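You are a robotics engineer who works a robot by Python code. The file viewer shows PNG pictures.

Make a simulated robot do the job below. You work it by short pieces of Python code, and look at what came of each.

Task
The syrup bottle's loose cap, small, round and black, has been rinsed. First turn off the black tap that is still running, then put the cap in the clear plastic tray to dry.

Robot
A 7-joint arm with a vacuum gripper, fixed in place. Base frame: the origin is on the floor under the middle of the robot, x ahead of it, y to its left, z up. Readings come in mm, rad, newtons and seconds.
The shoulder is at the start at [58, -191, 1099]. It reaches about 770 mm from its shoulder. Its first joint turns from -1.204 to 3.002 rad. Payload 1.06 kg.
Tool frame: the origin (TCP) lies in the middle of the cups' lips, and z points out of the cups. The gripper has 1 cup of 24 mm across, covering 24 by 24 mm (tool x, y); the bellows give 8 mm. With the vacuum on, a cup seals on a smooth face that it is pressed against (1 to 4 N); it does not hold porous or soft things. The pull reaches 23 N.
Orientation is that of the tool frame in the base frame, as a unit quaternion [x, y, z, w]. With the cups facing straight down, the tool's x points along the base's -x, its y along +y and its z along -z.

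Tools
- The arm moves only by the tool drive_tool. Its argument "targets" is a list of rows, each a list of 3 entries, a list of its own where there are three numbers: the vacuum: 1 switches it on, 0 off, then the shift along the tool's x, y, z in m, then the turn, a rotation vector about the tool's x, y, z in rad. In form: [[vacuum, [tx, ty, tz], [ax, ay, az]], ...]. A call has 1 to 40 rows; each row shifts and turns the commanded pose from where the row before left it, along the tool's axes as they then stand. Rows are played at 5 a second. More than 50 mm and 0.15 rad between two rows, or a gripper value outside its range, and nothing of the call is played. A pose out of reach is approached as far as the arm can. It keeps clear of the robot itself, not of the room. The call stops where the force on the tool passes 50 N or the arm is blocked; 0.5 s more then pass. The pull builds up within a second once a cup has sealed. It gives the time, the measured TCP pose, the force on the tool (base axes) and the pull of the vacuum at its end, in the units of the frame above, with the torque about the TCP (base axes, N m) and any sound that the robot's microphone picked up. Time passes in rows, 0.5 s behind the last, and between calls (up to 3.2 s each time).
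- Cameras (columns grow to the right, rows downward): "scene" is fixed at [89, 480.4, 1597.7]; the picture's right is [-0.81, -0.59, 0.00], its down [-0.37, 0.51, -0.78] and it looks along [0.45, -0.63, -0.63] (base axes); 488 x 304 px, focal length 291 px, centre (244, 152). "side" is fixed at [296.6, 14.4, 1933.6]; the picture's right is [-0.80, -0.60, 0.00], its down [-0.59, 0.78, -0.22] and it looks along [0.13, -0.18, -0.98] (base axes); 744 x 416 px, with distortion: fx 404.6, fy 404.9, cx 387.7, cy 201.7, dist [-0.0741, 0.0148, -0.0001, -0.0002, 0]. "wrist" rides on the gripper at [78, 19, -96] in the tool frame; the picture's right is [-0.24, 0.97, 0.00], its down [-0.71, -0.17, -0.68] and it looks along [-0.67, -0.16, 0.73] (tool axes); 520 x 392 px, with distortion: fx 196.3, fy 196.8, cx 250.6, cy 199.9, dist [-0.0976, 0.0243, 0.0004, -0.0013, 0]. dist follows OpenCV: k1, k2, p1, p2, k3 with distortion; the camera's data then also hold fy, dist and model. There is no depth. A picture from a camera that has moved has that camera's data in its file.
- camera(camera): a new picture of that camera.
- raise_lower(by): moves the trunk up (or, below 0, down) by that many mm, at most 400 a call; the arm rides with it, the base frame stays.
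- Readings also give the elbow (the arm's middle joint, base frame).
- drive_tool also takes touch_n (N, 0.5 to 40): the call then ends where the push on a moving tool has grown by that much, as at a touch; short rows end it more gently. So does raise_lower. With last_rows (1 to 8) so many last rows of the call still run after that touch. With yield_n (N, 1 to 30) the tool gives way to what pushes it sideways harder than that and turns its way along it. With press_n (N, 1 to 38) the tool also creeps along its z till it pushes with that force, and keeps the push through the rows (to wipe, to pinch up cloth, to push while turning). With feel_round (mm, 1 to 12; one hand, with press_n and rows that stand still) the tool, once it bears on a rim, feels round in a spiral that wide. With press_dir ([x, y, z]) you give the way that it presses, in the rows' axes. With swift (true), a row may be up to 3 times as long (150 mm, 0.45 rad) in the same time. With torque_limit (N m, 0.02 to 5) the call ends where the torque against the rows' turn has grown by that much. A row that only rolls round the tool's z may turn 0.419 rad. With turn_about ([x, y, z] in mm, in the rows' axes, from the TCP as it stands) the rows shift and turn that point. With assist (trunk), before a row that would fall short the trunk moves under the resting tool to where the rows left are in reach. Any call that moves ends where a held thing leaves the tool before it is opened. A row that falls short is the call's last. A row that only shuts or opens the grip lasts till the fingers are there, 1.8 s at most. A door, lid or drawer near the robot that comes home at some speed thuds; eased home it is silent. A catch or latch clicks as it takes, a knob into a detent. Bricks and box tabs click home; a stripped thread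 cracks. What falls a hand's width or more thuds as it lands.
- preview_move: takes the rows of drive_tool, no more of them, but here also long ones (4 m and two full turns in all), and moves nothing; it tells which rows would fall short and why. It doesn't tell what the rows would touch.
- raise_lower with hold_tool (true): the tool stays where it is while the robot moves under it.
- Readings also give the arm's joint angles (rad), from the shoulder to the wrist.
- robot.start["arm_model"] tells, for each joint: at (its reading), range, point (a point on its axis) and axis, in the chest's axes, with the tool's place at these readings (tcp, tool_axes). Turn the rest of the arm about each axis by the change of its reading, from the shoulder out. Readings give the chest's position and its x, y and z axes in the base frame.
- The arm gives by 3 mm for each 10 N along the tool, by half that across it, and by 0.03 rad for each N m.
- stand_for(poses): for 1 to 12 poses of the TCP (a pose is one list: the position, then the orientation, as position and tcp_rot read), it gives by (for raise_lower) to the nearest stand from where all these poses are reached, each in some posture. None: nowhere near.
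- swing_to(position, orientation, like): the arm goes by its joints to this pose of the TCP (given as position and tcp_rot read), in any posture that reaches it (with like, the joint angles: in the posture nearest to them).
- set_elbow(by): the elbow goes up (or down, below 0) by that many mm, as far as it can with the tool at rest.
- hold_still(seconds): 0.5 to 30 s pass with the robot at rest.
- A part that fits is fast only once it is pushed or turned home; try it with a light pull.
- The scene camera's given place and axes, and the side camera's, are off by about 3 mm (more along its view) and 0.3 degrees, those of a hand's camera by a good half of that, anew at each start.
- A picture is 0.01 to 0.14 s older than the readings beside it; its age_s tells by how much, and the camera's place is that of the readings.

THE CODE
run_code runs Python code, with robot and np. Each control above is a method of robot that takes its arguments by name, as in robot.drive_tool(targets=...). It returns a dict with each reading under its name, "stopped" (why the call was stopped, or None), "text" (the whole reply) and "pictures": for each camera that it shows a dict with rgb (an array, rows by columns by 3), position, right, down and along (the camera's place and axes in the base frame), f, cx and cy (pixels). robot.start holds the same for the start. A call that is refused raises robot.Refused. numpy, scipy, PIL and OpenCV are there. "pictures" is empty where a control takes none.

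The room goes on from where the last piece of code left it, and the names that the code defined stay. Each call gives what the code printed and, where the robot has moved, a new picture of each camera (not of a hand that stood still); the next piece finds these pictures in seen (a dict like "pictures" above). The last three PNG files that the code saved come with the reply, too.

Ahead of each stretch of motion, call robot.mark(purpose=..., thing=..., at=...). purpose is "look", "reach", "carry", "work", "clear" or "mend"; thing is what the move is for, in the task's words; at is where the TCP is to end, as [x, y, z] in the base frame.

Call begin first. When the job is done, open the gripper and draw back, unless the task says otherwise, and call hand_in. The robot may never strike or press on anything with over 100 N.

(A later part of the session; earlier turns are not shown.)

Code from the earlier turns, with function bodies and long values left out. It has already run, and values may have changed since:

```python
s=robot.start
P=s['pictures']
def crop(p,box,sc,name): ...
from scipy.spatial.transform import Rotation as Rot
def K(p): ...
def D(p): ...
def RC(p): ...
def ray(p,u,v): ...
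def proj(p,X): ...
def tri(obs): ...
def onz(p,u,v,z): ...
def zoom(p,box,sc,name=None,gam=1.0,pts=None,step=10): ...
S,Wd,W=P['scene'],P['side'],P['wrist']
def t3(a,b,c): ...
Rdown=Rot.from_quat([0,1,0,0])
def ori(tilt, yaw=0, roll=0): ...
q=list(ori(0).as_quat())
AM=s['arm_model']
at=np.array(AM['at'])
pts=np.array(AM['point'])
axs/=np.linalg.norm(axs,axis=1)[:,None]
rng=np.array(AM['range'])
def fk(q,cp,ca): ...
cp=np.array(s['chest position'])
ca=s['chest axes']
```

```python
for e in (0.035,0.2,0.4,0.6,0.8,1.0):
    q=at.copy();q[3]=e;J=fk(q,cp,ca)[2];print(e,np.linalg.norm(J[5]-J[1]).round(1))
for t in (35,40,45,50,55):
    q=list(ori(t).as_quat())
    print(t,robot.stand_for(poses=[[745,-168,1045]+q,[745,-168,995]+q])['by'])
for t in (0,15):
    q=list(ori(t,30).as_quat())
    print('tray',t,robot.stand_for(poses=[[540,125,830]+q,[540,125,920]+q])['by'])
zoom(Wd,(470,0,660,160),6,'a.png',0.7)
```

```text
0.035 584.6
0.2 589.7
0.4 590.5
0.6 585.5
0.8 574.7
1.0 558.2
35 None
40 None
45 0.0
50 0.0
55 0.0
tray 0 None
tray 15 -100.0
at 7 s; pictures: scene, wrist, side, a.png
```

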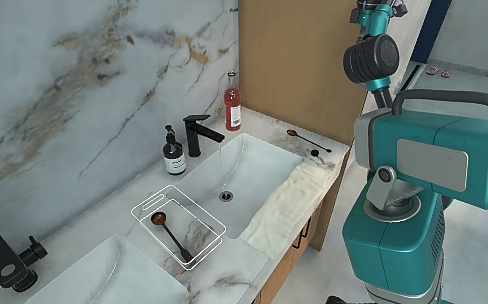

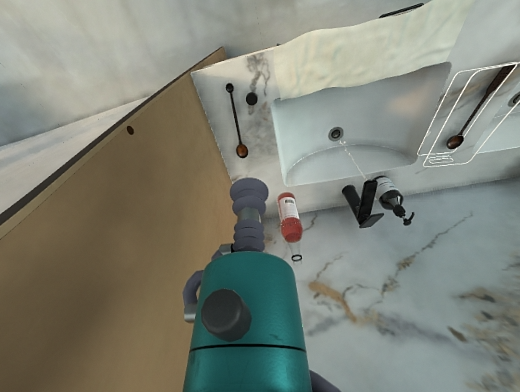

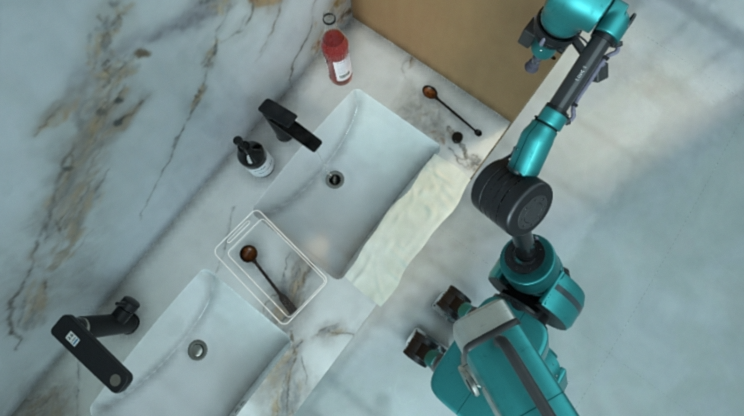

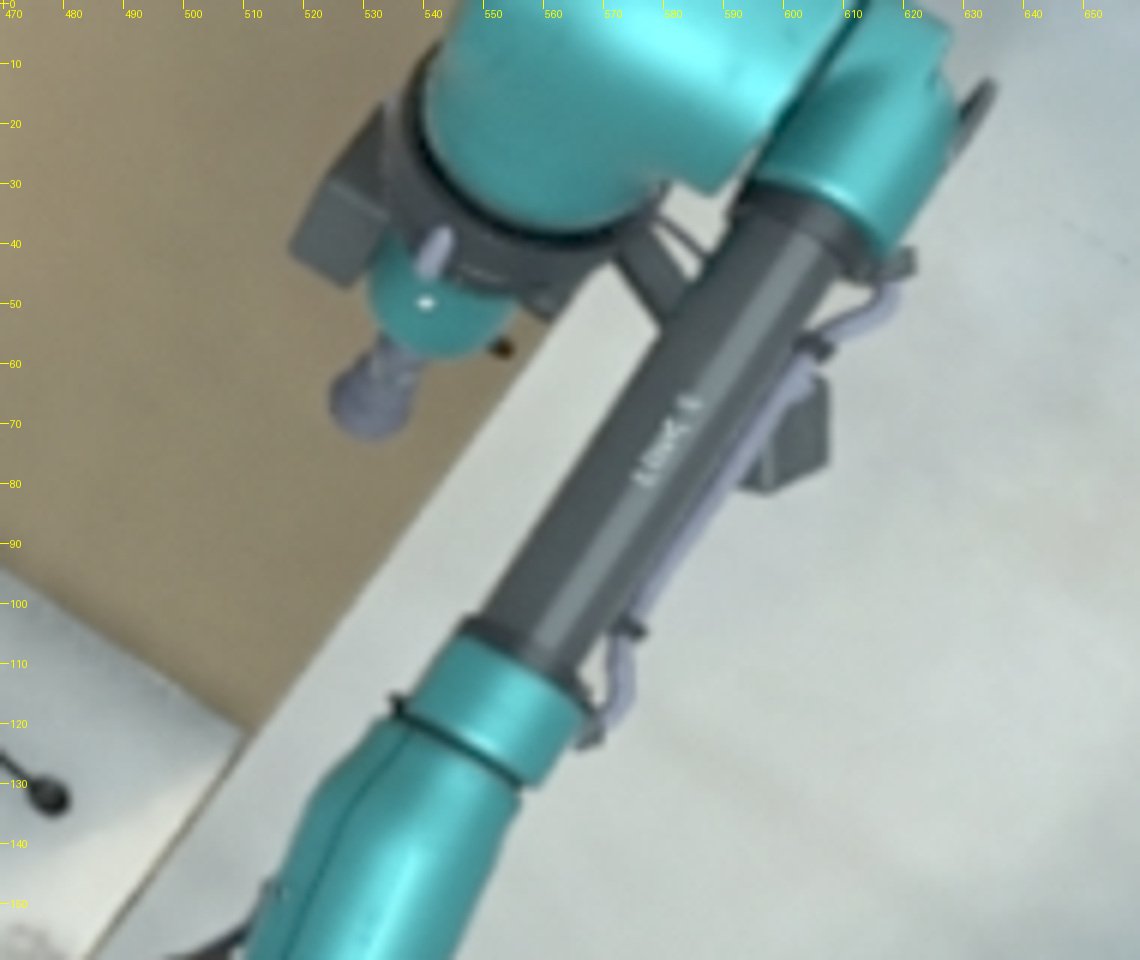

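```python
from scipy.spatial.transform import Slerp
def rows_from(p0,R0,poses,vac=0):
    rows=[];p=np.array(p0,float);R=R0
    for i,(pn,Rn) in enumerate(poses):
        v=vac[i] if hasattr(vac,'__len__') else vac
        rows.append([int(v),[float(a) for a in R.inv().apply(np.array(pn,float)-p)/1000],[float(a) for a in (R.inv()*Rn).as_rotvec()]])
        p=np.array(pn,float);R=Rn
    return rows
from math import comb
def bez(ctrl,R0,R1,n,rot_span=(0,1),ease=True):
    ctrl=np.array(ctrl,float);m=len(ctrl)-1
    u=np.linspace(0,1,600)
    B=sum(comb(m,k)*((1-u)**(m-k)*u**k)[:,None]*ctrl[k] for k in range(m+1))
    L=np.r_[0,np.cumsum(np.linalg.norm(np.diff(B,axis=0),axis=1))];L/=L[-1]
    tt=(np.arange(n)+.5)/n
    w=np.minimum(1,np.minimum(tt,1-tt)/0.25) if ease else np.ones(n)
    ss=np.cumsum(w)/w.sum()
    sl=Slerp([0,1],Rot.concatenate([R0,R1]))
    return [(np.array([np.interp(a,L,B[:,k]) for k in range(3)]),sl(float(np.clip((a-rot_span[0])/(rot_span[1]-rot_span[0]),0,1)))) for a in ss]
def chk(rows): print(len(rows),'rows; max',max(np.linalg.norm(r[1]) for r in rows).round(4),max(np.linalg.norm(r[2]) for r in rows).round(3))
p0=np.array(s['position']);R0=Rot.from_quat(s['tcp_rot'])
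RL=ori(50)
way=[([560,-260,1190],ori(32)),([752,-168,1052],RL),([737,-168,1000],RL),([725,-168,1050],RL),([520,-350,980],ori(20)),([403,-464,880],ori(0)),([403,-464,822],ori(0)),([403,-464,930],ori(0)),([460,-170,950],ori(0,15)),([492,135,920],ori(0,30)),([492,135,825],ori(0,30))]
r=robot.preview_move(targets=rows_from(p0,R0,way));print(r)
```

```text
{'stopped': None, 'text': 'would fall short: row 1, 2, 9, 10, 11 (row 1: joint 1, 2 at its end (1 is at the shoulder); short by 78.0 mm and 0.14 rad; another posture of the arm reaches the last pose; with assist the robot looks for a place from which the rows are in reach)', 'would fall short': 'row 1, 2, 9, 10, 11 (row 1: joint 1, 2 at its end (1 is at the shoulder); short by 78.0 mm and 0.14 rad; another posture of the arm reaches the last pose; with assist the robot looks for a place from which the rows are in reach)', 'pictures': {}}
at 10 s; pictures: scene, wrist, side
```

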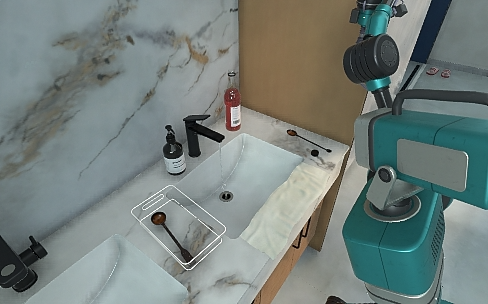

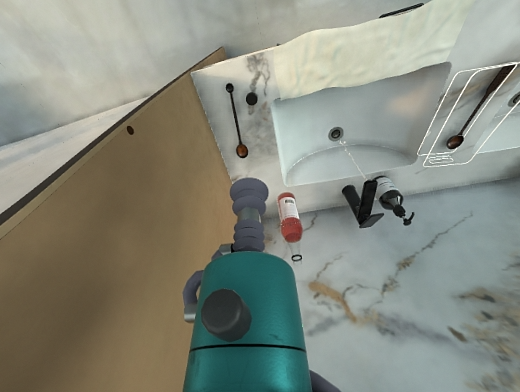

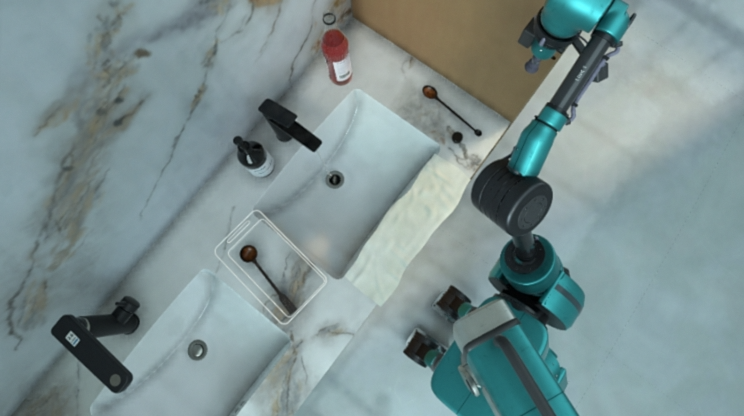

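```python
from scipy.optimize import least_squares
def swivel(J):
    a=J[5]-J[1];a/=np.linalg.norm(a);e=J[3]-J[1];e=e-a*(e@a)
    up=np.array([0,0,1.])-a*a[2];up/=np.linalg.norm(up);out=np.cross(a,up)
    return np.degrees(np.arctan2(e@out,e@up))
def ik(p,R,q0,sw=None,cp_=None,bounded=True):
    cp_=cp if cp_ is None else cp_
    def f(q):
        P_,R_,J=fk(q,cp_,ca)
        r=list((P_-p)/100)+list(Rot.from_matrix(R_@R.as_matrix().T).as_rotvec())
        if sw is not None: r.append(0.1*np.radians((swivel(J)-sw+180)%360-180))
        else: r+=list(0.003*(q-q0))
        return r
    o=least_squares(f,np.clip(q0,rng[:,0]+1e-3,rng[:,1]-1e-3),bounds=(rng[:,0],rng[:,1]))
    return o.x,np.linalg.norm(o.fun[:7] if sw is not None else o.fun[:6])
print('start swivel',swivel(fk(at,cp,ca)[2]))
np.set_printoptions(suppress=True,linewidth=160)
rs=np.random.RandomState(0)
for name,p,R in (('lever',[745,-168,1065],RL),('cap',[403,-464,825],ori(0)),('tray',[492,135,828],ori(0,30))):
    print(name)
    for sw in (0,30,60,90,120,150):
        sols=[]
        for k in range(8):
            q0=np.array([1.8,0.2,0,1.0,0,0,0])+rs.uniform(-1,1,7)*[.5,.3,2.3,.1,2.7,1.8,2.8]
            q,e=ik(np.array(p,float),R,q0,sw)
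            if e<2e-3 and not any(np.abs(q-a).max()<.05 for a in sols): sols.append(q)
        for q in sols: print('  ',sw,q.round(2),fk(q,cp,ca)[2][3].round())
```

```text
start swivel -56.48262360663945
lever
   60 [ 2.42  0.36 -2.19  1.15  1.37 -0.7   1.04] [ 333. -274. 1196.]
   90 [ 2.18  0.42 -1.71  1.13  1.08 -0.94  0.91] [ 342. -288. 1142.]
   90 [ 2.16  0.37 -1.45  0.65 -1.9   0.94 -2.8 ] [ 347. -272. 1143.]
   120 [ 1.95  0.36 -1.22  1.08  0.8  -1.14  0.73] [ 350. -272. 1089.]
   150 [ 1.79  0.2  -0.77  1.01  0.48 -1.27  0.51] [ 355. -231. 1052.]
cap
   0 [2.7  0.53 2.54 1.69 0.37 0.5  2.05] [ 269. -357. 1240.]
   90 [ 1.04  1.4  -0.79  1.83  1.39 -1.43  0.38] [ 115. -484. 1052.]
   120 [ 0.65  1.05 -0.09  1.81  1.1  -1.8   0.26] [ 116. -451.  957.]
tray
   30 [ 2.28 -0.38 -2.32  1.13  2.26 -0.98  0.67] [ 327.  -59. 1151.]
   60 [ 2.1  -0.23 -2.02  1.18  1.84 -1.18  0.81] [ 347.  -98. 1111.]
   90 [ 1.88 -0.15 -1.7   1.19  1.48 -1.42  0.84] [ 349. -116. 1054.]
   90 [ 1.87 -0.21 -1.65  0.67 -1.63  1.42 -2.77] [ 344.  -99. 1053.]
   120 [ 1.65 -0.18 -1.37  1.16  1.12 -1.66  0.76] [ 332. -108.  998.]
   120 [ 1.63 -0.24 -1.03  0.73 -2.3   1.66 -2.84] [ 330.  -95. 1004.]
   150 [ 1.44 -0.3  -1.04  1.1   0.73 -1.84  0.6 ] [302. -78. 959.]
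at 10 s; pictures: none, as the robot has not moved
```

```python
def simswing(qa,qb,n=12):
    A=fk(qa,cp,ca)[0];B=fk(qb,cp,ca)[0];d=(B-A)/np.linalg.norm(B-A)
    for a in np.linspace(0,1,n+1):
        P_,R_,J=fk(qa+(qb-qa)*a,cp,ca)
        e=P_-A;e=e-d*np.clip(e@d,0,np.linalg.norm(B-A))
        print('  %.2f'%a,'tcp',P_.round(),'z',R_[:,2].round(2),'cam',(P_+R_@[78,19,-96]).round(),'wr',J[5].round(),'el',J[3].round(),'dev',round(np.linalg.norm(e)))
qL0=np.array([2.18,0.42,-1.71,1.13,1.08,-0.94,0.91])
for sw in (90,125,160):
    q,e=ik(np.array([735,-168,1080.]),RL,qL0,sw);print(sw,q.round(2),e)
    simswing(at,q,10)
```

```text
90 [ 2.21  0.45 -1.7   1.19  1.08 -0.98  0.93] 1.550362243494666e-13
  0.00 tcp [ 327. -444. 1304.] z [ 0. -0. -1.] cam [ 248. -425. 1399.] wr [ 326. -444. 1487.] el [ 233. -207. 1347.] dev 0
  0.10 tcp [ 267. -527. 1346.] z [-0.1  -0.43 -0.9 ] cam [ 203. -455. 1426.] wr [ 286. -448. 1510.] el [ 244. -219. 1338.] dev 111
  0.20 tcp [ 196. -563. 1430.] z [-0.34 -0.73 -0.58] cam [ 160. -454. 1478.] wr [ 259. -429. 1537.] el [ 255. -228. 1327.] dev 217
  0.30 tcp [ 145. -537. 1540.] z [-0.59 -0.8  -0.11] cam [ 137. -412. 1543.] wr [ 252. -390. 1560.] el [ 267. -236. 1315.] dev 312
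  0.40 tcp [ 144. -448. 1649.] z [-0.68 -0.6   0.41] cam [ 154. -333. 1602.] wr [ 269. -338. 1574.] el [ 280. -242. 1300.] dev 391
  0.50 tcp [ 209. -319. 1719.] z [-0.54 -0.22  0.81] cam [ 218. -232. 1630.] wr [ 308. -280. 1571.] el [ 294. -248. 1282.] dev 450
  0.60 tcp [ 334. -185. 1720.] z [-0.17  0.22  0.96] cam [ 321. -135. 1606.] wr [ 366. -225. 1544.] el [ 307. -254. 1261.] dev 491
  0.70 tcp [ 489.  -83. 1636.] z [0.31 0.54 0.79] cam [ 440.  -67. 1522.] wr [ 433. -182. 1492.] el [ 319. -262. 1237.] dev 488
  0.80 tcp [ 632.  -43. 1477.] z [0.71 0.61 0.34] cam [ 543.  -47. 1388.] wr [ 501. -155. 1414.] el [ 329. -271. 1210.] dev 390
  0.90 tcp [ 721.  -75. 1276.] z [ 0.89  0.41 -0.2 ] cam [ 604.  -78. 1231.] wr [ 558. -150. 1313.] el [ 336. -283. 1180.] dev 213
  1.00 tcp [ 735. -168. 1080.] z [ 0.77 -0.   -0.64] cam [ 611. -149. 1082.] wr [ 595. -168. 1198.] el [ 338. -297. 1150.] dev 0
125 [ 1.93  0.36 -1.12  1.13  0.75 -1.22  0.71] 2.9096841678289313e-09
  0.00 tcp [ 327. -444. 1304.] z [ 0. -0. -1.] cam [ 248. -425. 1399.] wr [ 326. -444. 1487.] el [ 233. -207. 1347.] dev 0
  0.10 tcp [ 284. -528. 1331.] z [-0.14 -0.43 -0.89] cam [ 223. -460. 1416.] wr [ 311. -450. 1495.] el [ 252. -217. 1332.] dev 98
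  0.20 tcp [ 236. -574. 1402.] z [-0.37 -0.73 -0.57] cam [ 199. -470. 1461.] wr [ 305. -440. 1506.] el [ 270. -225. 1314.] dev 187
  0.30 tcp [ 210. -568. 1503.] z [-0.56 -0.83 -0.08] cam [ 197. -445. 1523.] wr [ 312. -416. 1517.] el [ 287. -232. 1295.] dev 262
  0.40 tcp [ 230. -508. 1605.] z [-0.57 -0.69  0.45] cam [ 230. -386. 1580.] wr [ 333. -382. 1522.] el [ 303. -238. 1272.] dev 323
  0.50 tcp [ 304. -409. 1672.] z [-0.35 -0.37  0.86] cam [ 302. -303. 1605.] wr [ 369. -341. 1515.] el [ 318. -243. 1247.] dev 371
  0.60 tcp [ 423. -296. 1675.] z [0.04 0.01 1.  ] cam [ 401. -218. 1580.] wr [ 416. -297. 1492.] el [ 331. -248. 1219.] dev 412
  0.70 tcp [ 558. -197. 1599.] z [0.49 0.31 0.82] cam [ 503. -151. 1497.] wr [ 468. -253. 1449.] el [ 342. -253. 1189.] dev 412
  0.80 tcp [ 672. -138. 1452.] z [0.83 0.42 0.37] cam [ 582. -116. 1368.] wr [ 520. -215. 1385.] el [ 349. -259. 1155.] dev 330
  0.90 tcp [ 736. -130. 1265.] z [ 0.93  0.31 -0.19] cam [ 620. -118. 1220.] wr [ 565. -186. 1300.] el [ 352. -266. 1120.] dev 181
  1.00 tcp [ 735. -168. 1080.] z [ 0.77 -0.   -0.64] cam [ 611. -149. 1082.] wr [ 595. -168. 1198.] el [ 350. -274. 1084.] dev 0
160 [ 1.76  0.14 -0.6   1.04  0.36 -1.36  0.43] 5.336212188364028e-11
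  0.00 tcp [ 327. -444. 1304.] z [ 0. -0. -1.] cam [ 248. -425. 1399.] wr [ 326. -444. 1487.] el [ 233. -207. 1347.] dev 0
  0.10 tcp [ 300. -522. 1323.] z [-0.18 -0.43 -0.88] cam [ 240. -459. 1412.] wr [ 333. -443. 1484.] el [ 257. -211. 1328.] dev 84
  0.20 tcp [ 274. -569. 1384.] z [-0.38 -0.75 -0.54] cam [ 237. -472. 1453.] wr [ 345. -433. 1484.] el [ 279. -214. 1306.] dev 158
  0.30 tcp [ 273. -573. 1473.] z [-0.5  -0.86 -0.05] cam [ 256. -454. 1509.] wr [ 364. -414. 1482.] el [ 300. -215. 1282.] dev 219
  0.40 tcp [ 312. -530. 1560.] z [-0.43 -0.77  0.47] cam [ 307. -405. 1556.] wr [ 391. -389. 1475.] el [ 318. -216. 1255.] dev 271
  0.50 tcp [ 395. -451. 1614.] z [-0.16 -0.52  0.84] cam [ 387. -335. 1570.] wr [ 425. -357. 1460.] el [ 333. -217. 1225.] dev 318
  0.60 tcp [ 507. -356. 1609.] z [ 0.24 -0.19  0.95] cam [ 480. -259. 1534.] wr [ 463. -321. 1435.] el [ 346. -217. 1192.] dev 362
  0.70 tcp [ 621. -265. 1536.] z [0.64 0.1  0.76] cam [ 565. -195. 1448.] wr [ 503. -282. 1397.] el [ 355. -217. 1158.] dev 354
  0.80 tcp [ 708. -198. 1404.] z [0.91 0.24 0.33] cam [ 620. -156. 1327.] wr [ 541. -243. 1344.] el [ 360. -216. 1121.] dev 279
  0.90 tcp [ 748. -166. 1241.] z [ 0.96  0.21 -0.2 ] cam [ 634. -142. 1196.] wr [ 573. -204. 1277.] el [ 360. -217. 1083.] dev 152
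  1.00 tcp [ 735. -168. 1080.] z [ 0.77 -0.   -0.64] cam [ 611. -149. 1082.] wr [ 595. -168. 1198.] el [ 356. -217. 1045.] dev 0
at 10 s; pictures: none, as the robot has not moved
```

```python
def body(q,cp_=None):
    P_,R_,J=fk(q,cp if cp_ is None else cp_,ca)
    B=[(J[3],70),((J[3]+J[5])/2,55),(J[5],60),(J[6],55),(P_+R_@[0,0,-90],40),(P_+R_@[0,0,-55],20),(P_,13),(P_+R_@[78,19,-96],30)]
    return P_,R_,J,B
def dbox(p,lo,hi): return np.linalg.norm(np.maximum(0,np.maximum(np.array(lo)-p,p-np.array(hi))))
OBS={'sidewall':([285,-700,0],[1000,-598,3000]),'back':([895,-700,0],[1100,1500,3000]),'counter':([295,-700,0],[1000,1500,822]),'bottle':([768,-452,800],[838,-382,1100]),'lever':([722,-188,800],[838,-148,1034]),'spout':([655,-188,800],[838,-148,965]),'soap':([745,-95,800],[845,-10,1030])}
def clear(B):
    return min((dbox(p,*o)-r,k,i) for i,(p,r) in enumerate(B) for k,o in OBS.items())
def evalswing(qa,qb,n=14):
    o=[body(qa+(qb-qa)*a) for a in np.linspace(0,1,n+1)]
    T=np.array([a[0] for a in o]);A,B=T[0],T[-1];L=np.linalg.norm(B-A);d=(B-A)/L
    e=T-A;e=e-np.outer(np.clip(e@d,0,L),d)
    rot=sum(np.arccos(np.clip((np.trace(o[i][1].T@o[i+1][1])-1)/2,-1,1)) for i in range(n))
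    return np.linalg.norm(np.diff(T,axis=0),axis=1).sum(),np.linalg.norm(e,axis=1).max(),min(A[2],B[2])-T[:,2].min(),[clear(a[3])[0] for a in o],rot
from scipy.optimize import minimize
import time
for sw in (100,135,170):
    t0=time.time()
    qb,e=ik(np.array([725,-168,1100.]),RL,qL0,sw)
    def cost(qm):
        a=evalswing(at,qm,6);b=evalswing(qm,qb,8)
        c=a[0]+b[0]+60*(a[4]+b[4])+3*max(0,a[1]-110)+3*max(0,b[1]-110)+5*max(0,a[2]-10)+5*max(0,b[2]-5)
        c+=3*sum(max(0,90-x) for x in a[3]+b[3][:-2])+20*(np.linalg.norm(qm-at)+np.linalg.norm(qb-qm))
        return c
    o=minimize(cost,np.array([2.2,0,1.0,0.9,0.7,0.2,1.2]),method='L-BFGS-B',bounds=[(a+.12,b-.12) for a,b in rng],options=dict(maxiter=25,eps=1e-3))
    qm=o.x;print(sw,qb.round(2),'mid',qm.round(2),o.fun,time.time()-t0)
    simswing(at,qm,4);simswing(qm,qb,6)
```

```text
100 [ 2.16  0.47 -1.52  1.23  1.01 -1.11  0.88] mid [ 2.08 -0.28  0.41  0.32 -0.09  1.27  1.31] 1563.2506978109034 2.5180275440216064
  0.00 tcp [ 327. -444. 1304.] z [ 0. -0. -1.] cam [ 248. -425. 1399.] wr [ 326. -444. 1487.] el [ 233. -207. 1347.] dev 0
  0.25 tcp [ 340. -464. 1346.] z [-0.41 -0.51 -0.75] cam [ 307. -391. 1442.] wr [ 415. -371. 1484.] el [ 278. -187. 1309.] dev 49
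  0.50 tcp [ 398. -428. 1410.] z [-0.61 -0.78 -0.13] cam [ 400. -316. 1464.] wr [ 510. -285. 1434.] el [ 314. -165. 1261.] dev 101
  0.75 tcp [ 507. -327. 1437.] z [-0.44 -0.7   0.56] cam [ 514. -202. 1427.] wr [ 588. -198. 1335.] el [ 339. -141. 1205.] dev 101
  1.00 tcp [ 632. -176. 1373.] z [ 0.01 -0.31  0.95] cam [ 612.  -72. 1306.] wr [ 630. -119. 1199.] el [ 349. -118. 1145.] dev 0
  0.00 tcp [ 632. -176. 1373.] z [ 0.01 -0.31  0.95] cam [ 612.  -72. 1306.] wr [ 630. -119. 1199.] el [ 349. -118. 1145.] dev 0
  0.17 tcp [ 649. -193. 1440.] z [ 0.17 -0.12  0.98] cam [ 623. -103. 1357.] wr [ 617. -171. 1261.] el [ 354. -146. 1151.] dev 72
  0.33 tcp [ 666. -176. 1479.] z [0.38 0.09 0.92] cam [ 627. -105. 1384.] wr [ 597. -193. 1311.] el [ 356. -174. 1154.] dev 112
  0.50 tcp [ 694. -135. 1469.] z [0.62 0.3  0.72] cam [ 632.  -89. 1370.] wr [ 579. -190. 1337.] el [ 357. -203. 1154.] dev 122
  0.67 tcp [ 728.  -99. 1394.] z [0.85 0.41 0.35] cam [ 639.  -78. 1309.] wr [ 573. -174. 1331.] el [ 354. -234. 1151.] dev 124
  0.83 tcp [ 749. -104. 1260.] z [ 0.94  0.31 -0.16] cam [ 634.  -95. 1210.] wr [ 578. -162. 1290.] el [ 348. -267. 1146.] dev 101
  1.00 tcp [ 725. -168. 1100.] z [ 0.77 -0.   -0.64] cam [ 601. -149. 1102.] wr [ 585. -168. 1218.] el [ 338. -301. 1139.] dev 0
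135 [ 1.88  0.33 -0.95  1.16  0.65 -1.33  0.64] mid [ 2.12 -0.18  0.64  0.16  0.03  1.27  1.41] 1351.2783056967262 6.16972017288208
  0.00 tcp [ 327. -444. 1304.] z [ 0. -0. -1.] cam [ 248. -425. 1399.] wr [ 326. -444. 1487.] el [ 233. -207. 1347.] dev 0
  0.25 tcp [ 357. -469. 1336.] z [-0.37 -0.51 -0.78] cam [ 318. -400. 1433.] wr [ 425. -377. 1479.] el [ 277. -195. 1310.] dev 49
  0.50 tcp [ 429. -451. 1380.] z [-0.53 -0.82 -0.21] cam [ 418. -343. 1443.] wr [ 525. -300. 1419.] el [ 313. -181. 1264.] dev 93
  0.75 tcp [ 545. -378. 1386.] z [-0.32 -0.85  0.42] cam [ 534. -254. 1399.] wr [ 604. -223. 1308.] el [ 340. -167. 1211.] dev 92
  1.00 tcp [ 670. -262. 1307.] z [ 0.16 -0.57  0.8 ] cam [ 632. -146. 1278.] wr [ 641. -157. 1160.] el [ 354. -152. 1153.] dev 0
  0.00 tcp [ 670. -262. 1307.] z [ 0.16 -0.57  0.8 ] cam [ 632. -146. 1278.] wr [ 641. -157. 1160.] el [ 354. -152. 1153.] dev 0
  0.17 tcp [ 706. -288. 1347.] z [ 0.38 -0.38  0.84] cam [ 661. -181. 1303.] wr [ 636. -218. 1193.] el [ 358. -171. 1145.] dev 60
  0.33 tcp [ 735. -283. 1371.] z [ 0.61 -0.17  0.77] cam [ 677. -189. 1313.] wr [ 624. -253. 1229.] el [ 360. -189. 1135.] dev 94
  0.50 tcp [ 759. -251. 1363.] z [0.82 0.04 0.57] cam [ 684. -176. 1297.] wr [ 609. -259. 1259.] el [ 360. -207. 1123.] dev 106
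  0.67 tcp [ 773. -207. 1311.] z [0.96 0.19 0.22] cam [ 676. -155. 1250.] wr [ 597. -241. 1271.] el [ 360. -225. 1108.] dev 109
  0.83 tcp [ 765. -172. 1217.] z [ 0.95  0.19 -0.23] cam [ 650. -143. 1179.] wr [ 590. -207. 1259.] el [ 357. -245. 1093.] dev 78
  1.00 tcp [ 725. -168. 1100.] z [ 0.77 -0.   -0.64] cam [ 601. -149. 1102.] wr [ 585. -168. 1218.] el [ 352. -265. 1076.] dev 0
170 [ 1.76  0.07 -0.44  1.07  0.24 -1.44  0.35] mid [ 2.04 -0.28  0.99  0.57 -0.12  0.91  1.11] 1246.547811059093 3.3091251850128174
  0.00 tcp [ 327. -444. 1304.] z [ 0. -0. -1.] cam [ 248. -425. 1399.] wr [ 326. -444. 1487.] el [ 233. -207. 1347.] dev 0
  0.25 tcp [ 361. -480. 1307.] z [-0.38 -0.49 -0.78] cam [ 323. -419. 1409.] wr [ 430. -389. 1450.] el [ 283. -188. 1304.] dev 44
  0.50 tcp [ 432. -482. 1333.] z [-0.5  -0.83 -0.24] cam [ 425. -386. 1413.] wr [ 523. -329. 1378.] el [ 322. -169. 1249.] dev 78
  0.75 tcp [ 549. -433. 1336.] z [-0.24 -0.91  0.33] cam [ 550. -314. 1375.] wr [ 592. -266. 1275.] el [ 346. -149. 1187.] dev 78
  1.00 tcp [ 682. -331. 1268.] z [ 0.28 -0.72  0.63] cam [ 662. -208. 1266.] wr [ 630. -199. 1152.] el [ 355. -130. 1122.] dev 0
  0.00 tcp [ 682. -331. 1268.] z [ 0.28 -0.72  0.63] cam [ 662. -208. 1266.] wr [ 630. -199. 1152.] el [ 355. -130. 1122.] dev 0
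  0.17 tcp [ 718. -325. 1300.] z [ 0.53 -0.51  0.68] cam [ 682. -208. 1274.] wr [ 622. -232. 1175.] el [ 358. -143. 1113.] dev 49
  0.33 tcp [ 748. -297. 1311.] z [ 0.75 -0.26  0.61] cam [ 693. -194. 1265.] wr [ 612. -249. 1199.] el [ 360. -155. 1102.] dev 86
  0.50 tcp [ 769. -255. 1294.] z [ 0.91 -0.04  0.4 ] cam [ 693. -174. 1238.] wr [ 602. -249. 1220.] el [ 361. -166. 1090.] dev 108
  0.67 tcp [ 776. -213. 1248.] z [0.99 0.11 0.08] cam [ 677. -157. 1195.] wr [ 594. -233. 1233.] el [ 361. -177. 1077.] dev 103
  0.83 tcp [ 762. -181. 1179.] z [ 0.95  0.13 -0.3 ] cam [ 646. -148. 1146.] wr [ 589. -205. 1233.] el [ 359. -187. 1062.] dev 66
  1.00 tcp [ 725. -168. 1100.] z [ 0.77 -0.   -0.64] cam [ 601. -149. 1102.] wr [ 585. -168. 1218.] el [ 357. -199. 1045.] dev 0
at 10 s; pictures: none, as the robot has not moved
```

```python
PA=np.array([745,-168,1085.])
res={}
for swm in (-60,-90):
  for sw in (130,160):
    qb,e=ik(PA,RL,qL0,sw)
    def cost(qm):
        P_,R_,J=fk(qm,cp,ca)
        b=evalswing(qm,qb,8)
        c=np.linalg.norm(P_-p0)+b[0]+80*((Rot.from_matrix(R_)*R0.inv()).magnitude()+b[4])+3*max(0,b[1]-110)+5*max(0,b[2]-5)
        c+=3*sum(max(0,70-x) for x in b[3][:-2])+0.3*(swivel(J)-swm)**2
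        return c
    bd=[(a+.12,b-.12) for a,b in rng];bd[3]=(0.8,2);bd[5]=(0.25,1.9);bd[4]=(-0.3,2.7)
    o=minimize(cost,np.array([2.2,-0.1,1.7,0.9,1.2,0.3,1.2]),method='L-BFGS-B',bounds=bd,options=dict(maxiter=40,eps=1e-4))
    qm=o.x;res[swm,sw]=(qm,qb);print(swm,sw,qb.round(2),'mid',qm.round(2),round(o.fun))
    simswing(qm,qb,6)
```

```text
-60 130 [ 1.93  0.31 -1.07  1.03  0.73 -1.21  0.64] mid [ 2.66 -0.28  1.59  0.8  -0.3   0.25 -1.58] 1597
  0.00 tcp [ 632. -387. 1464.] z [ 0.55 -0.69  0.48] cam [ 627. -328. 1354.] wr [ 532. -262. 1377.] el [ 298. -134. 1277.] dev 0
  0.17 tcp [ 601. -421. 1518.] z [ 0.52 -0.55  0.65] cam [ 613. -371. 1404.] wr [ 506. -321. 1398.] el [ 315. -161. 1259.] dev 71
  0.33 tcp [ 593. -392. 1559.] z [ 0.59 -0.31  0.75] cam [ 601. -357. 1439.] wr [ 486. -336. 1422.] el [ 329. -183. 1237.] dev 102
  0.50 tcp [ 624. -315. 1553.] z [ 0.75 -0.03  0.67] cam [ 605. -297. 1430.] wr [ 487. -310. 1431.] el [ 341. -201. 1209.] dev 114
  0.67 tcp [ 685. -224. 1470.] z [0.92 0.19 0.35] cam [ 622. -225. 1363.] wr [ 517. -259. 1406.] el [ 351. -218. 1174.] dev 148
  0.83 tcp [ 741. -165. 1304.] z [ 0.97  0.21 -0.15] cam [ 633. -169. 1241.] wr [ 564. -203. 1332.] el [ 356. -236. 1133.] dev 121
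  1.00 tcp [ 745. -168. 1085.] z [ 0.77 -0.   -0.64] cam [ 621. -149. 1087.] wr [ 605. -168. 1203.] el [ 354. -257. 1088.] dev 0
-60 160 [ 1.81  0.13 -0.63  0.95  0.39 -1.31  0.43] mid [ 2.48 -0.28  1.65  0.8  -0.3   0.25 -1.68] 1242
  0.00 tcp [ 698. -384. 1332.] z [ 0.65 -0.69  0.32] cam [ 665. -325. 1227.] wr [ 579. -258. 1273.] el [ 327. -134. 1229.] dev 0
  0.17 tcp [ 692. -405. 1379.] z [ 0.7  -0.53  0.48] cam [ 668. -357. 1266.] wr [ 564. -307. 1292.] el [ 339. -153. 1209.] dev 52
  0.33 tcp [ 696. -382. 1410.] z [ 0.79 -0.31  0.53] cam [ 666. -348. 1294.] wr [ 551. -325. 1313.] el [ 348. -169. 1187.] dev 78
  0.50 tcp [ 715. -325. 1404.] z [ 0.9  -0.07  0.42] cam [ 663. -305. 1292.] wr [ 550. -312. 1327.] el [ 355. -181. 1162.] dev 94
  0.67 tcp [ 742. -254. 1345.] z [0.98 0.11 0.14] cam [ 656. -248. 1254.] wr [ 562. -273. 1319.] el [ 360. -192. 1132.] dev 111
  0.83 tcp [ 758. -195. 1233.] z [ 0.96  0.14 -0.26] cam [ 644. -192. 1182.] wr [ 583. -221. 1280.] el [ 362. -202. 1098.] dev 83
  1.00 tcp [ 745. -168. 1085.] z [ 0.77 -0.   -0.64] cam [ 621. -149. 1087.] wr [ 605. -168. 1203.] el [ 358. -212. 1060.] dev 0
-90 130 [ 1.93  0.31 -1.07  1.03  0.73 -1.21  0.64] mid [ 2.18 -0.28  0.93  0.8  -0.3   0.25 -0.72] 1428
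  0.00 tcp [ 684. -340. 1393.] z [ 0.57 -0.48  0.67] cam [ 692. -293. 1278.] wr [ 581. -253. 1271.] el [ 349. -129. 1163.] dev 0
  0.17 tcp [ 684. -322. 1439.] z [ 0.65 -0.29  0.7 ] cam [ 682. -281. 1320.] wr [ 564. -269. 1310.] el [ 353. -151. 1158.] dev 49
  0.33 tcp [ 694. -276. 1454.] z [ 0.77 -0.08  0.64] cam [ 671. -247. 1335.] wr [ 554. -262. 1338.] el [ 357. -172. 1150.] dev 89
  0.50 tcp [ 716. -217. 1427.] z [0.89 0.12 0.45] cam [ 663. -203. 1315.] wr [ 554. -239. 1345.] el [ 359. -192. 1139.] dev 127
  0.67 tcp [ 742. -167. 1350.] z [0.97 0.22 0.13] cam [ 655. -166. 1261.] wr [ 566. -208. 1326.] el [ 360. -212. 1124.] dev 135
  0.83 tcp [ 758. -146. 1229.] z [ 0.94  0.19 -0.27] cam [ 643. -146. 1181.] wr [ 585. -181. 1279.] el [ 359. -234. 1107.] dev 95
  1.00 tcp [ 745. -168. 1085.] z [ 0.77 -0.   -0.64] cam [ 621. -149. 1087.] wr [ 605. -168. 1203.] el [ 354. -257. 1088.] dev 0
-90 160 [ 1.81  0.13 -0.63  0.95  0.39 -1.31  0.43] mid [ 2.06 -0.28  1.09  0.8  -0.3   0.25 -1.02] 1137
  0.00 tcp [ 724. -366. 1265.] z [ 0.67 -0.56  0.49] cam [ 702. -321. 1151.] wr [ 601. -264. 1175.] el [ 355. -131. 1126.] dev 0
  0.17 tcp [ 736. -346. 1304.] z [ 0.78 -0.37  0.51] cam [ 705. -309. 1189.] wr [ 593. -279. 1212.] el [ 358. -147. 1120.] dev 46
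  0.33 tcp [ 749. -307. 1321.] z [ 0.89 -0.16  0.43] cam [ 701. -279. 1209.] wr [ 587. -277. 1242.] el [ 360. -161. 1112.] dev 85
  0.50 tcp [ 762. -257. 1306.] z [0.97 0.02 0.25] cam [ 689. -241. 1206.] wr [ 585. -260. 1259.] el [ 361. -174. 1103.] dev 109
  0.67 tcp [ 770. -209. 1258.] z [ 0.99  0.13 -0.02] cam [ 671. -202. 1181.] wr [ 588. -232. 1261.] el [ 362. -186. 1091.] dev 106
  0.83 tcp [ 766. -176. 1180.] z [ 0.93  0.13 -0.34] cam [ 648. -170. 1140.] wr [ 596. -199. 1242.] el [ 361. -199. 1076.] dev 70
  1.00 tcp [ 745. -168. 1085.] z [ 0.77 -0.   -0.64] cam [ 621. -149. 1087.] wr [ 605. -168. 1203.] el [ 358. -212. 1060.] dev 0
at 10 s; pictures: none, as the robot has not moved
```

```python
out=[]
for (P_,t,yw) in (([745,-168,1085.],50,0),([750,-168,1100.],50,0),([755,-168,1150.],65,0),([770,-200,1200.],85,0),([765,-190,1120.],60,10),([770,-168,1110.],58,0)):
    q=np.array([1.8,0.1,-0.5,0.95,0.3,-1.3,0.4])
    for sw in (170,-170,-150,-130,-110,-90,-70):
        q,e=ik(np.array(P_),ori(t,yw),q,sw)
        if e>2e-3: continue
        b=evalswing(at,q,16)
        print(P_,t,sw,q.round(2),'len %.0f dev %.0f sink %.0f clr %.0f rot %.2f'%(b[0],b[1],b[2],min(b[3][:-2]),b[4]))
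```

```text
[745, -168, 1085.0] 50 170 [ 1.79  0.06 -0.49  0.92  0.27 -1.32  0.35] len 1272 dev 364 sink 0 clr 15 rot 5.75
[745, -168, 1085.0] 50 -170 [ 1.79 -0.08 -0.19  0.85  0.02 -1.32  0.2 ] len 1189 dev 344 sink 0 clr 22 rot 5.73
[745, -168, 1085.0] 50 -150 [ 1.83 -0.21  0.14  0.77 -0.27 -1.27  0.06] len 1115 dev 325 sink 0 clr 30 rot 5.72
[745, -168, 1085.0] 50 -130 [ 1.92 -0.32  0.52  0.7  -0.58 -1.19 -0.07] len 1048 dev 306 sink 0 clr 39 rot 5.71
[745, -168, 1085.0] 50 -110 [ 2.05 -0.4   0.98  0.64 -0.95 -1.07 -0.16] len 985 dev 287 sink 0 clr 45 rot 5.70
[745, -168, 1085.0] 50 -70 [ 2.36 -0.4   2.08  0.61 -1.89 -0.77 -0.2 ] len 875 dev 241 sink 0 clr 47 rot 5.68
[750, -168, 1100.0] 50 170 [ 1.86  0.06 -0.52  0.84  0.31 -1.31  0.35] len 1280 dev 374 sink 0 clr 17 rot 5.75
[750, -168, 1100.0] 50 -170 [ 1.86 -0.07 -0.22  0.77  0.06 -1.3   0.21] len 1201 dev 353 sink 0 clr 24 rot 5.74
[750, -168, 1100.0] 50 -150 [ 1.9  -0.19  0.1   0.69 -0.22 -1.26  0.08] len 1130 dev 334 sink 0 clr 31 rot 5.72
[750, -168, 1100.0] 50 -130 [ 1.97 -0.29  0.48  0.61 -0.55 -1.18 -0.02] len 1064 dev 315 sink 0 clr 38 rot 5.71
[750, -168, 1100.0] 50 -110 [ 2.09 -0.36  0.95  0.54 -0.94 -1.07 -0.11] len 1000 dev 294 sink 0 clr 44 rot 5.70
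[750, -168, 1100.0] 50 -90 [ 2.23 -0.38  1.52  0.5  -1.43 -0.94 -0.15] len 935 dev 269 sink 0 clr 45 rot 5.69
[750, -168, 1100.0] 50 -70 [ 2.38 -0.35  2.14  0.52 -2.01 -0.78 -0.13] len 880 dev 242 sink 0 clr 44 rot 5.68
[755, -168, 1150.0] 65 170 [ 1.8   0.06 -0.46  0.99  0.17 -1.16  0.37] len 1211 dev 345 sink 0 clr 18 rot 5.53
[755, -168, 1150.0] 65 -170 [ 1.8  -0.09 -0.16  0.93 -0.06 -1.15  0.2 ] len 1122 dev 322 sink 0 clr 24 rot 5.51
[755, -168, 1150.0] 65 -150 [ 1.84 -0.24  0.17  0.87 -0.31 -1.11  0.03] len 1044 dev 300 sink 0 clr 34 rot 5.50
[755, -168, 1150.0] 65 -130 [ 1.94 -0.36  0.55  0.81 -0.58 -1.02 -0.12] len 975 dev 281 sink 0 clr 44 rot 5.49
[770, -200, 1200.0] 85 170 [ 1.76  0.13 -0.44  1.    0.06 -0.79  0.41] len 1130 dev 314 sink 0 clr 25 rot 5.20
[770, -200, 1200.0] 85 -170 [ 1.76 -0.04 -0.13  0.96 -0.08 -0.8   0.18] len 1035 dev 287 sink 0 clr 25 rot 5.18
[770, -200, 1200.0] 85 -150 [ 1.81 -0.19  0.19  0.93 -0.23 -0.78 -0.05] len 953 dev 265 sink 0 clr 33 rot 5.18
[770, -200, 1200.0] 85 -130 [ 1.9  -0.32  0.54  0.89 -0.39 -0.73 -0.27] len 884 dev 244 sink 0 clr 42 rot 5.19
[765, -190, 1120.0] 60 170 [ 1.83  0.15 -0.47  0.9   0.46 -1.13  0.13] len 1227 dev 350 sink 0 clr 9 rot 5.58
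[765, -190, 1120.0] 60 -170 [ 1.83  0.01 -0.18  0.84  0.24 -1.16 -0.02] len 1149 dev 331 sink 0 clr 15 rot 5.58
[765, -190, 1120.0] 60 -150 [ 1.87 -0.11  0.13  0.77  0.   -1.15 -0.17] len 1081 dev 314 sink 0 clr 21 rot 5.59
[765, -190, 1120.0] 60 -130 [ 1.95 -0.21  0.46  0.7  -0.26 -1.11 -0.3 ] len 1020 dev 298 sink 0 clr 28 rot 5.60
[765, -190, 1120.0] 60 -110 [ 2.06 -0.28  0.85  0.63 -0.56 -1.03 -0.42] len 965 dev 282 sink 0 clr 33 rot 5.61
[765, -190, 1120.0] 60 -90 [ 2.19 -0.31  1.31  0.57 -0.93 -0.93 -0.52] len 912 dev 263 sink 0 clr 36 rot 5.63
[765, -190, 1120.0] 60 -70 [ 2.34 -0.29  1.85  0.53 -1.39 -0.79 -0.57] len 861 dev 241 sink 0 clr 37 rot 5.64
[770, -168, 1110.0] 58 170 [ 1.86  0.06 -0.55  0.79  0.27 -1.12  0.37] len 1263 dev 368 sink 0 clr 23 rot 5.64
[770, -168, 1110.0] 58 -170 [ 1.85 -0.06 -0.25  0.72  0.04 -1.12  0.23] len 1184 dev 346 sink 0 clr 28 rot 5.62
[770, -168, 1110.0] 58 -150 [ 1.89 -0.18  0.08  0.65 -0.22 -1.08  0.1 ] len 1113 dev 326 sink 0 clr 35 rot 5.61
[770, -168, 1110.0] 58 -130 [ 1.96 -0.27  0.46  0.58 -0.52 -1.01 -0.01] len 1047 dev 307 sink 0 clr 42 rot 5.60
[770, -168, 1110.0] 58 -110 [ 2.07 -0.34  0.92  0.51 -0.9  -0.91 -0.09] len 983 dev 285 sink 0 clr 46 rot 5.59
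[770, -168, 1110.0] 58 -90 [ 2.21 -0.36  1.5   0.46 -1.4  -0.78 -0.14] len 919 dev 260 sink 0 clr 48 rot 5.58
[770, -168, 1110.0] 58 -70 [ 2.35 -0.34  2.16  0.48 -2.02 -0.63 -0.12] len 863 dev 232 sink 0 clr 47 rot 5.57
at 10 s; pictures: none, as the robot has not moved
```

```python
for (Pr,tr) in (([735,-168,1075.],55),([760,-190,1110.],75)):
  for swa in (-90,-120):
    qa,e=ik(np.array(Pr),ori(tr,0,-60),np.array([2.2,-0.3,1.5,0.6,1.6,0.7,2.0]),swa)
    print('A',Pr,tr,swa,qa.round(2),round(e,4))
    for (Pe,te) in (([403,-440,930.],0),([450,-400,980.],10),([540,-350,1000.],30)):
        for swe in (90,130):
            qb,e=ik(np.array(Pe),ori(te,0,0),np.array([1.04,1.4,-0.79,1.83,1.39,-1.43,0.38]),swe)
            b=evalswing(qa,qb,16)
            print('    ',Pe,te,swe,qb.round(2),round(e,3),'len %.0f dev %.0f sink %.0f clr %.0f rot %.2f'%(b[0],b[1],b[2],min(b[3][1:]),b[4]))
```

```text
A [735, -168, 1075.0] 55 -90 [ 1.78 -0.4   0.88  1.19  2.57  1.2   1.5 ] 0.0839
     [403, -440, 930.0] 0 90 [ 2.23  1.48 -1.75  1.95  1.6  -1.59  0.47] 0.0 len 1488 dev 515 sink 0 clr 81 rot 6.16
     [403, -440, 930.0] 0 130 [ 0.87  1.17 -0.11  1.94  1.33 -2.01  0.43] 0.017 len 988 dev 307 sink 0 clr 39 rot 5.99
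     [450, -400, 980.0] 10 90 [ 2.51  1.37 -1.94  1.97  1.61 -1.5   0.59] 0.0 len 1533 dev 568 sink 0 clr 99 rot 6.10
     [450, -400, 980.0] 10 130 [ 1.16  1.08 -0.27  1.96  1.28 -2.01  0.53] 0.005 len 1016 dev 336 sink 0 clr 54 rot 5.92
     [540, -350, 1000.0] 30 90 [ 2.31  1.23 -1.79  1.94  1.33 -1.19  0.77] 0.0 len 1417 dev 534 sink 0 clr 96 rot 5.92
     [540, -350, 1000.0] 30 130 [ 1.32  0.95 -0.48  1.92  1.   -1.71  0.56] 0.0 len 977 dev 344 sink 0 clr 68 rot 5.81
A [735, -168, 1075.0] 55 -120 [ 1.77 -0.4   0.87  1.2   2.57  1.2   1.51] 0.032
     [403, -440, 930.0] 0 90 [ 2.23  1.48 -1.75  1.95  1.6  -1.59  0.47] 0.0 len 1481 dev 512 sink 0 clr 81 rot 6.15
     [403, -440, 930.0] 0 130 [ 0.87  1.17 -0.11  1.94  1.33 -2.01  0.43] 0.017 len 983 dev 305 sink 0 clr 40 rot 5.98
     [450, -400, 980.0] 10 90 [ 2.51  1.37 -1.94  1.97  1.61 -1.5   0.59] 0.0 len 1526 dev 565 sink 0 clr 99 rot 6.09
     [450, -400, 980.0] 10 130 [ 1.16  1.08 -0.27  1.96  1.28 -2.01  0.53] 0.005 len 1011 dev 334 sink 0 clr 55 rot 5.91
     [540, -350, 1000.0] 30 90 [ 2.31  1.23 -1.79  1.94  1.33 -1.19  0.77] 0.0 len 1411 dev 531 sink 0 clr 96 rot 5.91
     [540, -350, 1000.0] 30 130 [ 1.32  0.95 -0.48  1.92  1.   -1.71  0.56] 0.0 len 972 dev 342 sink 0 clr 69 rot 5.80
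A [760, -190, 1110.0] 75 -90 [ 2.51 -0.4   2.57  1.19  2.77  0.39 -0.03] 0.0675
     [403, -440, 930.0] 0 90 [ 2.23  1.48 -1.75  1.95  1.6  -1.59  0.47] 0.0 len 2312 dev 743 sink 0 clr -40 rot 6.92
     [403, -440, 930.0] 0 130 [ 0.87  1.17 -0.11  1.94  1.33 -2.01  0.43] 0.017 len 1620 dev 448 sink 0 clr -55 rot 6.77
     [450, -400, 980.0] 10 90 [ 2.51  1.37 -1.94  1.97  1.61 -1.5   0.59] 0.0 len 2363 dev 766 sink 0 clr -23 rot 6.79
     [450, -400, 980.0] 10 130 [ 1.16  1.08 -0.27  1.96  1.28 -2.01  0.53] 0.005 len 1630 dev 468 sink 0 clr -53 rot 6.62
     [540, -350, 1000.0] 30 90 [ 2.31  1.23 -1.79  1.94  1.33 -1.19  0.77] 0.0 len 2252 dev 763 sink 0 clr -20 rot 6.44
     [540, -350, 1000.0] 30 130 [ 1.32  0.95 -0.48  1.92  1.   -1.71  0.56] 0.0 len 1605 dev 513 sink 0 clr -40 rot 6.30
A [760, -190, 1110.0] 75 -120 [ 1.75 -0.4   0.98  1.17  2.86  0.85  1.26] 0.0241
     [403, -440, 930.0] 0 90 [ 2.23  1.48 -1.75  1.95  1.6  -1.59  0.47] 0.0 len 1455 dev 496 sink 0 clr 81 rot 5.98
     [403, -440, 930.0] 0 130 [ 0.87  1.17 -0.11  1.94  1.33 -2.01  0.43] 0.017 len 960 dev 283 sink 0 clr 42 rot 5.90
     [450, -400, 980.0] 10 90 [ 2.51  1.37 -1.94  1.97  1.61 -1.5   0.59] 0.0 len 1500 dev 553 sink 0 clr 99 rot 5.91
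     [450, -400, 980.0] 10 130 [ 1.16  1.08 -0.27  1.96  1.28 -2.01  0.53] 0.005 len 983 dev 313 sink 0 clr 67 rot 5.82
     [540, -350, 1000.0] 30 90 [ 2.31  1.23 -1.79  1.94  1.33 -1.19  0.77] 0.0 len 1375 dev 513 sink 0 clr 96 rot 5.75
     [540, -350, 1000.0] 30 130 [ 1.32  0.95 -0.48  1.92  1.   -1.71  0.56] 0.0 len 933 dev 321 sink 0 clr 80 rot 5.71
at 10 s; pictures: none, as the robot has not moved
```

```python
for sw in (140,165):
    qb0,e=ik(PA,RL,qL0,sw)
    def cost(x):
        qm=x[:7];qb=qb0.copy();qb[6]=x[7]
        a=evalswing(at,qm,6);b=evalswing(qm,qb,8)
        c=a[0]+b[0]+100*(a[4]+b[4])+3*max(0,a[1]-120)+3*max(0,b[1]-130)+5*max(0,a[2]-20)+5*max(0,b[2]-5)
        c+=3*sum(max(0,70-x) for x in a[3]+b[3][:-2])
        return c
    bd=[(a+.1,b-.1) for a,b in rng]+[(0,2.4)];bd[3]=(0.55,2)
    for x0 in ([2.1,-0.2,1.5,0.6,0.9,0.1,1.2,2],[2.1,-0.2,1.5,0.6,-0.6,-0.3,2,2]):
        o=minimize(cost,np.array(x0,float),method='L-BFGS-B',bounds=bd,options=dict(maxiter=60,eps=1e-4))
        qm=o.x[:7];qb=qb0.copy();qb[6]=o.x[7]
        a=evalswing(at,qm);b=evalswing(qm,qb)
        print(sw,qb.round(2),'mid',qm.round(2),round(o.fun),'len',round(a[0]),round(b[0]),'rot',a[4].round(2),b[4].round(2))
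        simswing(at,qm,4);simswing(qm,qb,4)
```

```text
140 [ 1.88  0.25 -0.92  1.01  0.62 -1.25  2.31] mid [ 1.89 -0.22  0.41  0.55  0.08  0.89  1.36] 1427 len 538 367 rot 3.12 2.17
  0.00 tcp [ 327. -444. 1304.] z [ 0. -0. -1.] cam [ 248. -425. 1399.] wr [ 326. -444. 1487.] el [ 233. -207. 1347.] dev 0
  0.25 tcp [ 347. -487. 1328.] z [-0.4  -0.54 -0.74] cam [ 313. -411. 1421.] wr [ 421. -388. 1463.] el [ 288. -191. 1298.] dev 54
  0.50 tcp [ 419. -474. 1381.] z [-0.55 -0.83 -0.07] cam [ 413. -359. 1431.] wr [ 519. -321. 1394.] el [ 330. -174. 1235.] dev 105
  0.75 tcp [ 553. -390. 1389.] z [-0.24 -0.77  0.59] cam [ 541. -266. 1383.] wr [ 598. -249. 1281.] el [ 353. -155. 1162.] dev 109
  1.00 tcp [ 700. -255. 1285.] z [ 0.35 -0.41  0.84] cam [ 650. -147. 1245.] wr [ 636. -179. 1131.] el [ 356. -136. 1086.] dev 0
  0.00 tcp [ 700. -255. 1285.] z [ 0.35 -0.41  0.84] cam [ 650. -147. 1245.] wr [ 636. -179. 1131.] el [ 356. -136. 1086.] dev 0
  0.25 tcp [ 746. -222. 1323.] z [ 0.65 -0.09  0.75] cam [ 653. -147. 1285.] wr [ 627. -206. 1186.] el [ 360. -162. 1087.] dev 68
  0.50 tcp [ 778. -171. 1298.] z [0.89 0.19 0.42] cam [ 661. -126. 1295.] wr [ 615. -206. 1222.] el [ 361. -188. 1086.] dev 109
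  0.75 tcp [ 783. -143. 1207.] z [ 0.96  0.25 -0.12] cam [ 678.  -99. 1259.] wr [ 607. -189. 1229.] el [ 360. -215. 1082.] dev 92
  1.00 tcp [ 745. -168. 1085.] z [ 0.77 -0.   -0.64] cam [ 692.  -94. 1171.] wr [ 605. -168. 1203.] el [ 356. -244. 1076.] dev 0
140 [ 1.88  0.25 -0.92  1.01  0.62 -1.25  2.34] mid [ 1.89 -0.19  0.77  0.55 -0.3   0.83  1.63] 1416 len 508 398 rot 3.14 2.05
  0.00 tcp [ 327. -444. 1304.] z [ 0. -0. -1.] cam [ 248. -425. 1399.] wr [ 326. -444. 1487.] el [ 233. -207. 1347.] dev 0
  0.25 tcp [ 346. -494. 1310.] z [-0.46 -0.51 -0.72] cam [ 319. -416. 1405.] wr [ 431. -400. 1442.] el [ 289. -195. 1296.] dev 53
  0.50 tcp [ 414. -497. 1352.] z [-0.6  -0.8  -0.05] cam [ 417. -382. 1400.] wr [ 524. -351. 1360.] el [ 331. -182. 1232.] dev 96
  0.75 tcp [ 550. -438. 1355.] z [-0.24 -0.76  0.6 ] cam [ 538. -313. 1349.] wr [ 594. -298. 1246.] el [ 355. -168. 1159.] dev 100
  1.00 tcp [ 701. -325. 1252.] z [ 0.4  -0.46  0.8 ] cam [ 646. -217. 1221.] wr [ 628. -242. 1107.] el [ 359. -154. 1082.] dev 0
  0.00 tcp [ 701. -325. 1252.] z [ 0.4  -0.46  0.8 ] cam [ 646. -217. 1221.] wr [ 628. -242. 1107.] el [ 359. -154. 1082.] dev 0
  0.25 tcp [ 741. -305. 1307.] z [ 0.68 -0.22  0.7 ] cam [ 650. -223. 1283.] wr [ 617. -266. 1178.] el [ 361. -177. 1087.] dev 70
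  0.50 tcp [ 772. -243. 1306.] z [0.91 0.05 0.42] cam [ 660. -187. 1312.] wr [ 606. -251. 1229.] el [ 361. -198. 1088.] dev 117
  0.75 tcp [ 781. -179. 1225.] z [ 0.98  0.17 -0.09] cam [ 680. -131. 1279.] wr [ 602. -211. 1241.] el [ 360. -220. 1084.] dev 104
  1.00 tcp [ 745. -168. 1085.] z [ 0.77 -0.   -0.64] cam [ 693.  -95. 1172.] wr [ 605. -168. 1203.] el [ 356. -244. 1076.] dev 0
165 [ 1.8   0.1  -0.56  0.93  0.33 -1.32  2.29] mid [ 2.   -0.3   1.12  0.55 -0.58  0.7   1.42] 1333 len 534 303 rot 3.26 1.78
  0.00 tcp [ 327. -444. 1304.] z [ 0. -0. -1.] cam [ 248. -425. 1399.] wr [ 326. -444. 1487.] el [ 233. -207. 1347.] dev 0
  0.25 tcp [ 354. -488. 1307.] z [-0.46 -0.53 -0.71] cam [ 327. -416. 1405.] wr [ 438. -390. 1436.] el [ 286. -187. 1300.] dev 51
  0.50 tcp [ 434. -489. 1348.] z [-0.53 -0.85 -0.02] cam [ 434. -377. 1405.] wr [ 530. -333. 1352.] el [ 325. -166. 1242.] dev 97
  0.75 tcp [ 578. -421. 1348.] z [-0.09 -0.82  0.57] cam [ 564. -297. 1355.] wr [ 595. -272. 1243.] el [ 349. -146. 1175.] dev 103
  1.00 tcp [ 727. -292. 1245.] z [ 0.55 -0.48  0.68] cam [ 672. -181. 1227.] wr [ 626. -204. 1120.] el [ 355. -126. 1106.] dev 0
  0.00 tcp [ 727. -292. 1245.] z [ 0.55 -0.48  0.68] cam [ 672. -181. 1227.] wr [ 626. -204. 1120.] el [ 355. -126. 1106.] dev 0
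  0.25 tcp [ 760. -296. 1271.] z [ 0.79 -0.28  0.55] cam [ 674. -206. 1265.] wr [ 616. -245. 1169.] el [ 359. -148. 1100.] dev 42
  0.50 tcp [ 782. -259. 1263.] z [ 0.96 -0.06  0.28] cam [ 679. -192. 1286.] wr [ 606. -248. 1211.] el [ 361. -167. 1091.] dev 66
  0.75 tcp [ 783. -202. 1199.] z [ 0.98  0.08 -0.15] cam [ 691. -148. 1264.] wr [ 602. -217. 1228.] el [ 361. -185. 1077.] dev 64
  1.00 tcp [ 745. -168. 1085.] z [ 0.77 -0.   -0.64] cam [ 699. -100. 1180.] wr [ 605. -168. 1203.] el [ 359. -204. 1058.] dev 0
165 [ 1.8   0.1  -0.56  0.93  0.33 -1.32  2.16] mid [ 1.96 -0.3   1.14  0.63 -0.62  0.93  1.79] 1326 len 450 374 rot 3.0 2.07
  0.00 tcp [ 327. -444. 1304.] z [ 0. -0. -1.] cam [ 248. -425. 1399.] wr [ 326. -444. 1487.] el [ 233. -207. 1347.] dev 0
  0.25 tcp [ 348. -480. 1295.] z [-0.49 -0.47 -0.73] cam [ 326. -407. 1394.] wr [ 438. -395. 1429.] el [ 288. -187. 1298.] dev 42
  0.50 tcp [ 413. -483. 1323.] z [-0.63 -0.77 -0.09] cam [ 420. -371. 1378.] wr [ 529. -343. 1340.] el [ 328. -167. 1236.] dev 72
  0.75 tcp [ 537. -432. 1326.] z [-0.29 -0.79  0.53] cam [ 528. -307. 1327.] wr [ 590. -287. 1229.] el [ 351. -146. 1166.] dev 78
  1.00 tcp [ 678. -325. 1246.] z [ 0.32 -0.55  0.77] cam [ 624. -215. 1222.] wr [ 619. -225. 1104.] el [ 355. -126. 1094.] dev 0
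  0.00 tcp [ 678. -325. 1246.] z [ 0.32 -0.55  0.77] cam [ 624. -215. 1222.] wr [ 619. -225. 1104.] el [ 355. -126. 1094.] dev 0
  0.25 tcp [ 729. -322. 1286.] z [ 0.65 -0.35  0.67] cam [ 642. -233. 1274.] wr [ 611. -258. 1163.] el [ 359. -148. 1091.] dev 65
  0.50 tcp [ 769. -271. 1282.] z [ 0.91 -0.1   0.4 ] cam [ 664. -206. 1299.] wr [ 602. -253. 1209.] el [ 361. -168. 1085.] dev 106
  0.75 tcp [ 782. -203. 1211.] z [ 0.99  0.08 -0.09] cam [ 686. -148. 1270.] wr [ 600. -218. 1227.] el [ 361. -185. 1074.] dev 93
  1.00 tcp [ 745. -168. 1085.] z [ 0.77 -0.   -0.64] cam [ 693.  -95. 1173.] wr [ 605. -168. 1203.] el [ 359. -204. 1058.] dev 0
at 10 s; pictures: none, as the robot has not moved
```

```python
RL=ori(50,0,90)
def simdrive(q,poses,cp_=None):
    worst=0
    for p,R in poses:
        q,e=ik(np.array(p,float),R,q,cp_=cp_);worst=max(worst,e)
    return q,worst
qbs={sw:ik(PA,RL,np.array([1.8,0.1,-0.56,0.93,0.33,-1.32,2.0]),sw)[0] for sw in (145,165)}
print(qbs)
sh=fk(at,cp,ca)[2][1]
for az,el,rad,t,yw in ((-6,5,572,95,-20),(-6,0,572,105,-20),(-8,3,575,100,-30),(-4,3,578,100,-15),(-6,10,575,85,-20),(-6,3,565,100,-25)):
    wv=sh+rad*np.array([np.cos(np.radians(el))*np.cos(np.radians(az)),np.cos(np.radians(el))*np.sin(np.radians(az)),np.sin(np.radians(el))])
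    Rm=ori(t,yw,-130);Pm=wv+183*Rm.apply([0,0,1])
    path=bez([p0,(p0+Pm)/2+[10,-30,-20],Pm],R0,Rm,20)
    q,w=simdrive(at,path)
    print((az,el,rad,t,yw),Pm.round(),q.round(2),round(w,3),round(swivel(fk(q,cp,ca)[2])),'rot',(Rm*R0.inv()).magnitude().round(2))
    for swm in (-60,-90,-120):
        qm,e=ik(Pm,Rm,q,swm)
        print('    ',swm,qm.round(2),round(e,3),['len %.0f dev %.0f sink %.0f clr %.0f rot %.1f'%(b[0],b[1],b[2],min(b[3][:-2]),b[4]) for b in (evalswing(qm,qb) for qb in qbs.values())])
```

```text
{145: array([ 1.86084824,  0.22441637, -0.8473466 ,  0.99227518,  0.56318406, -1.27180852,  2.10906284]), 165: array([ 1.80213834,  0.09532973, -0.55879606,  0.93266633,  0.33221833, -1.31913906,  1.95943858])}
Traceback (most recent call last):
  File "code15", line 16, in <module>
    print((az,el,rad,t,yw),Pm.round(),q.round(2),round(w,3),round(swivel(fk(q,cp,ca)[2])),'rot',(Rm*R0.inv()).magnitude().round(2))
                                                                                                ^^^^^^^^^^^^^^^^^^^^^^^^^^^^^^^
AttributeError: 'float' object has no attribute 'round'
at 10 s; pictures: none, as the robot has not moved
```

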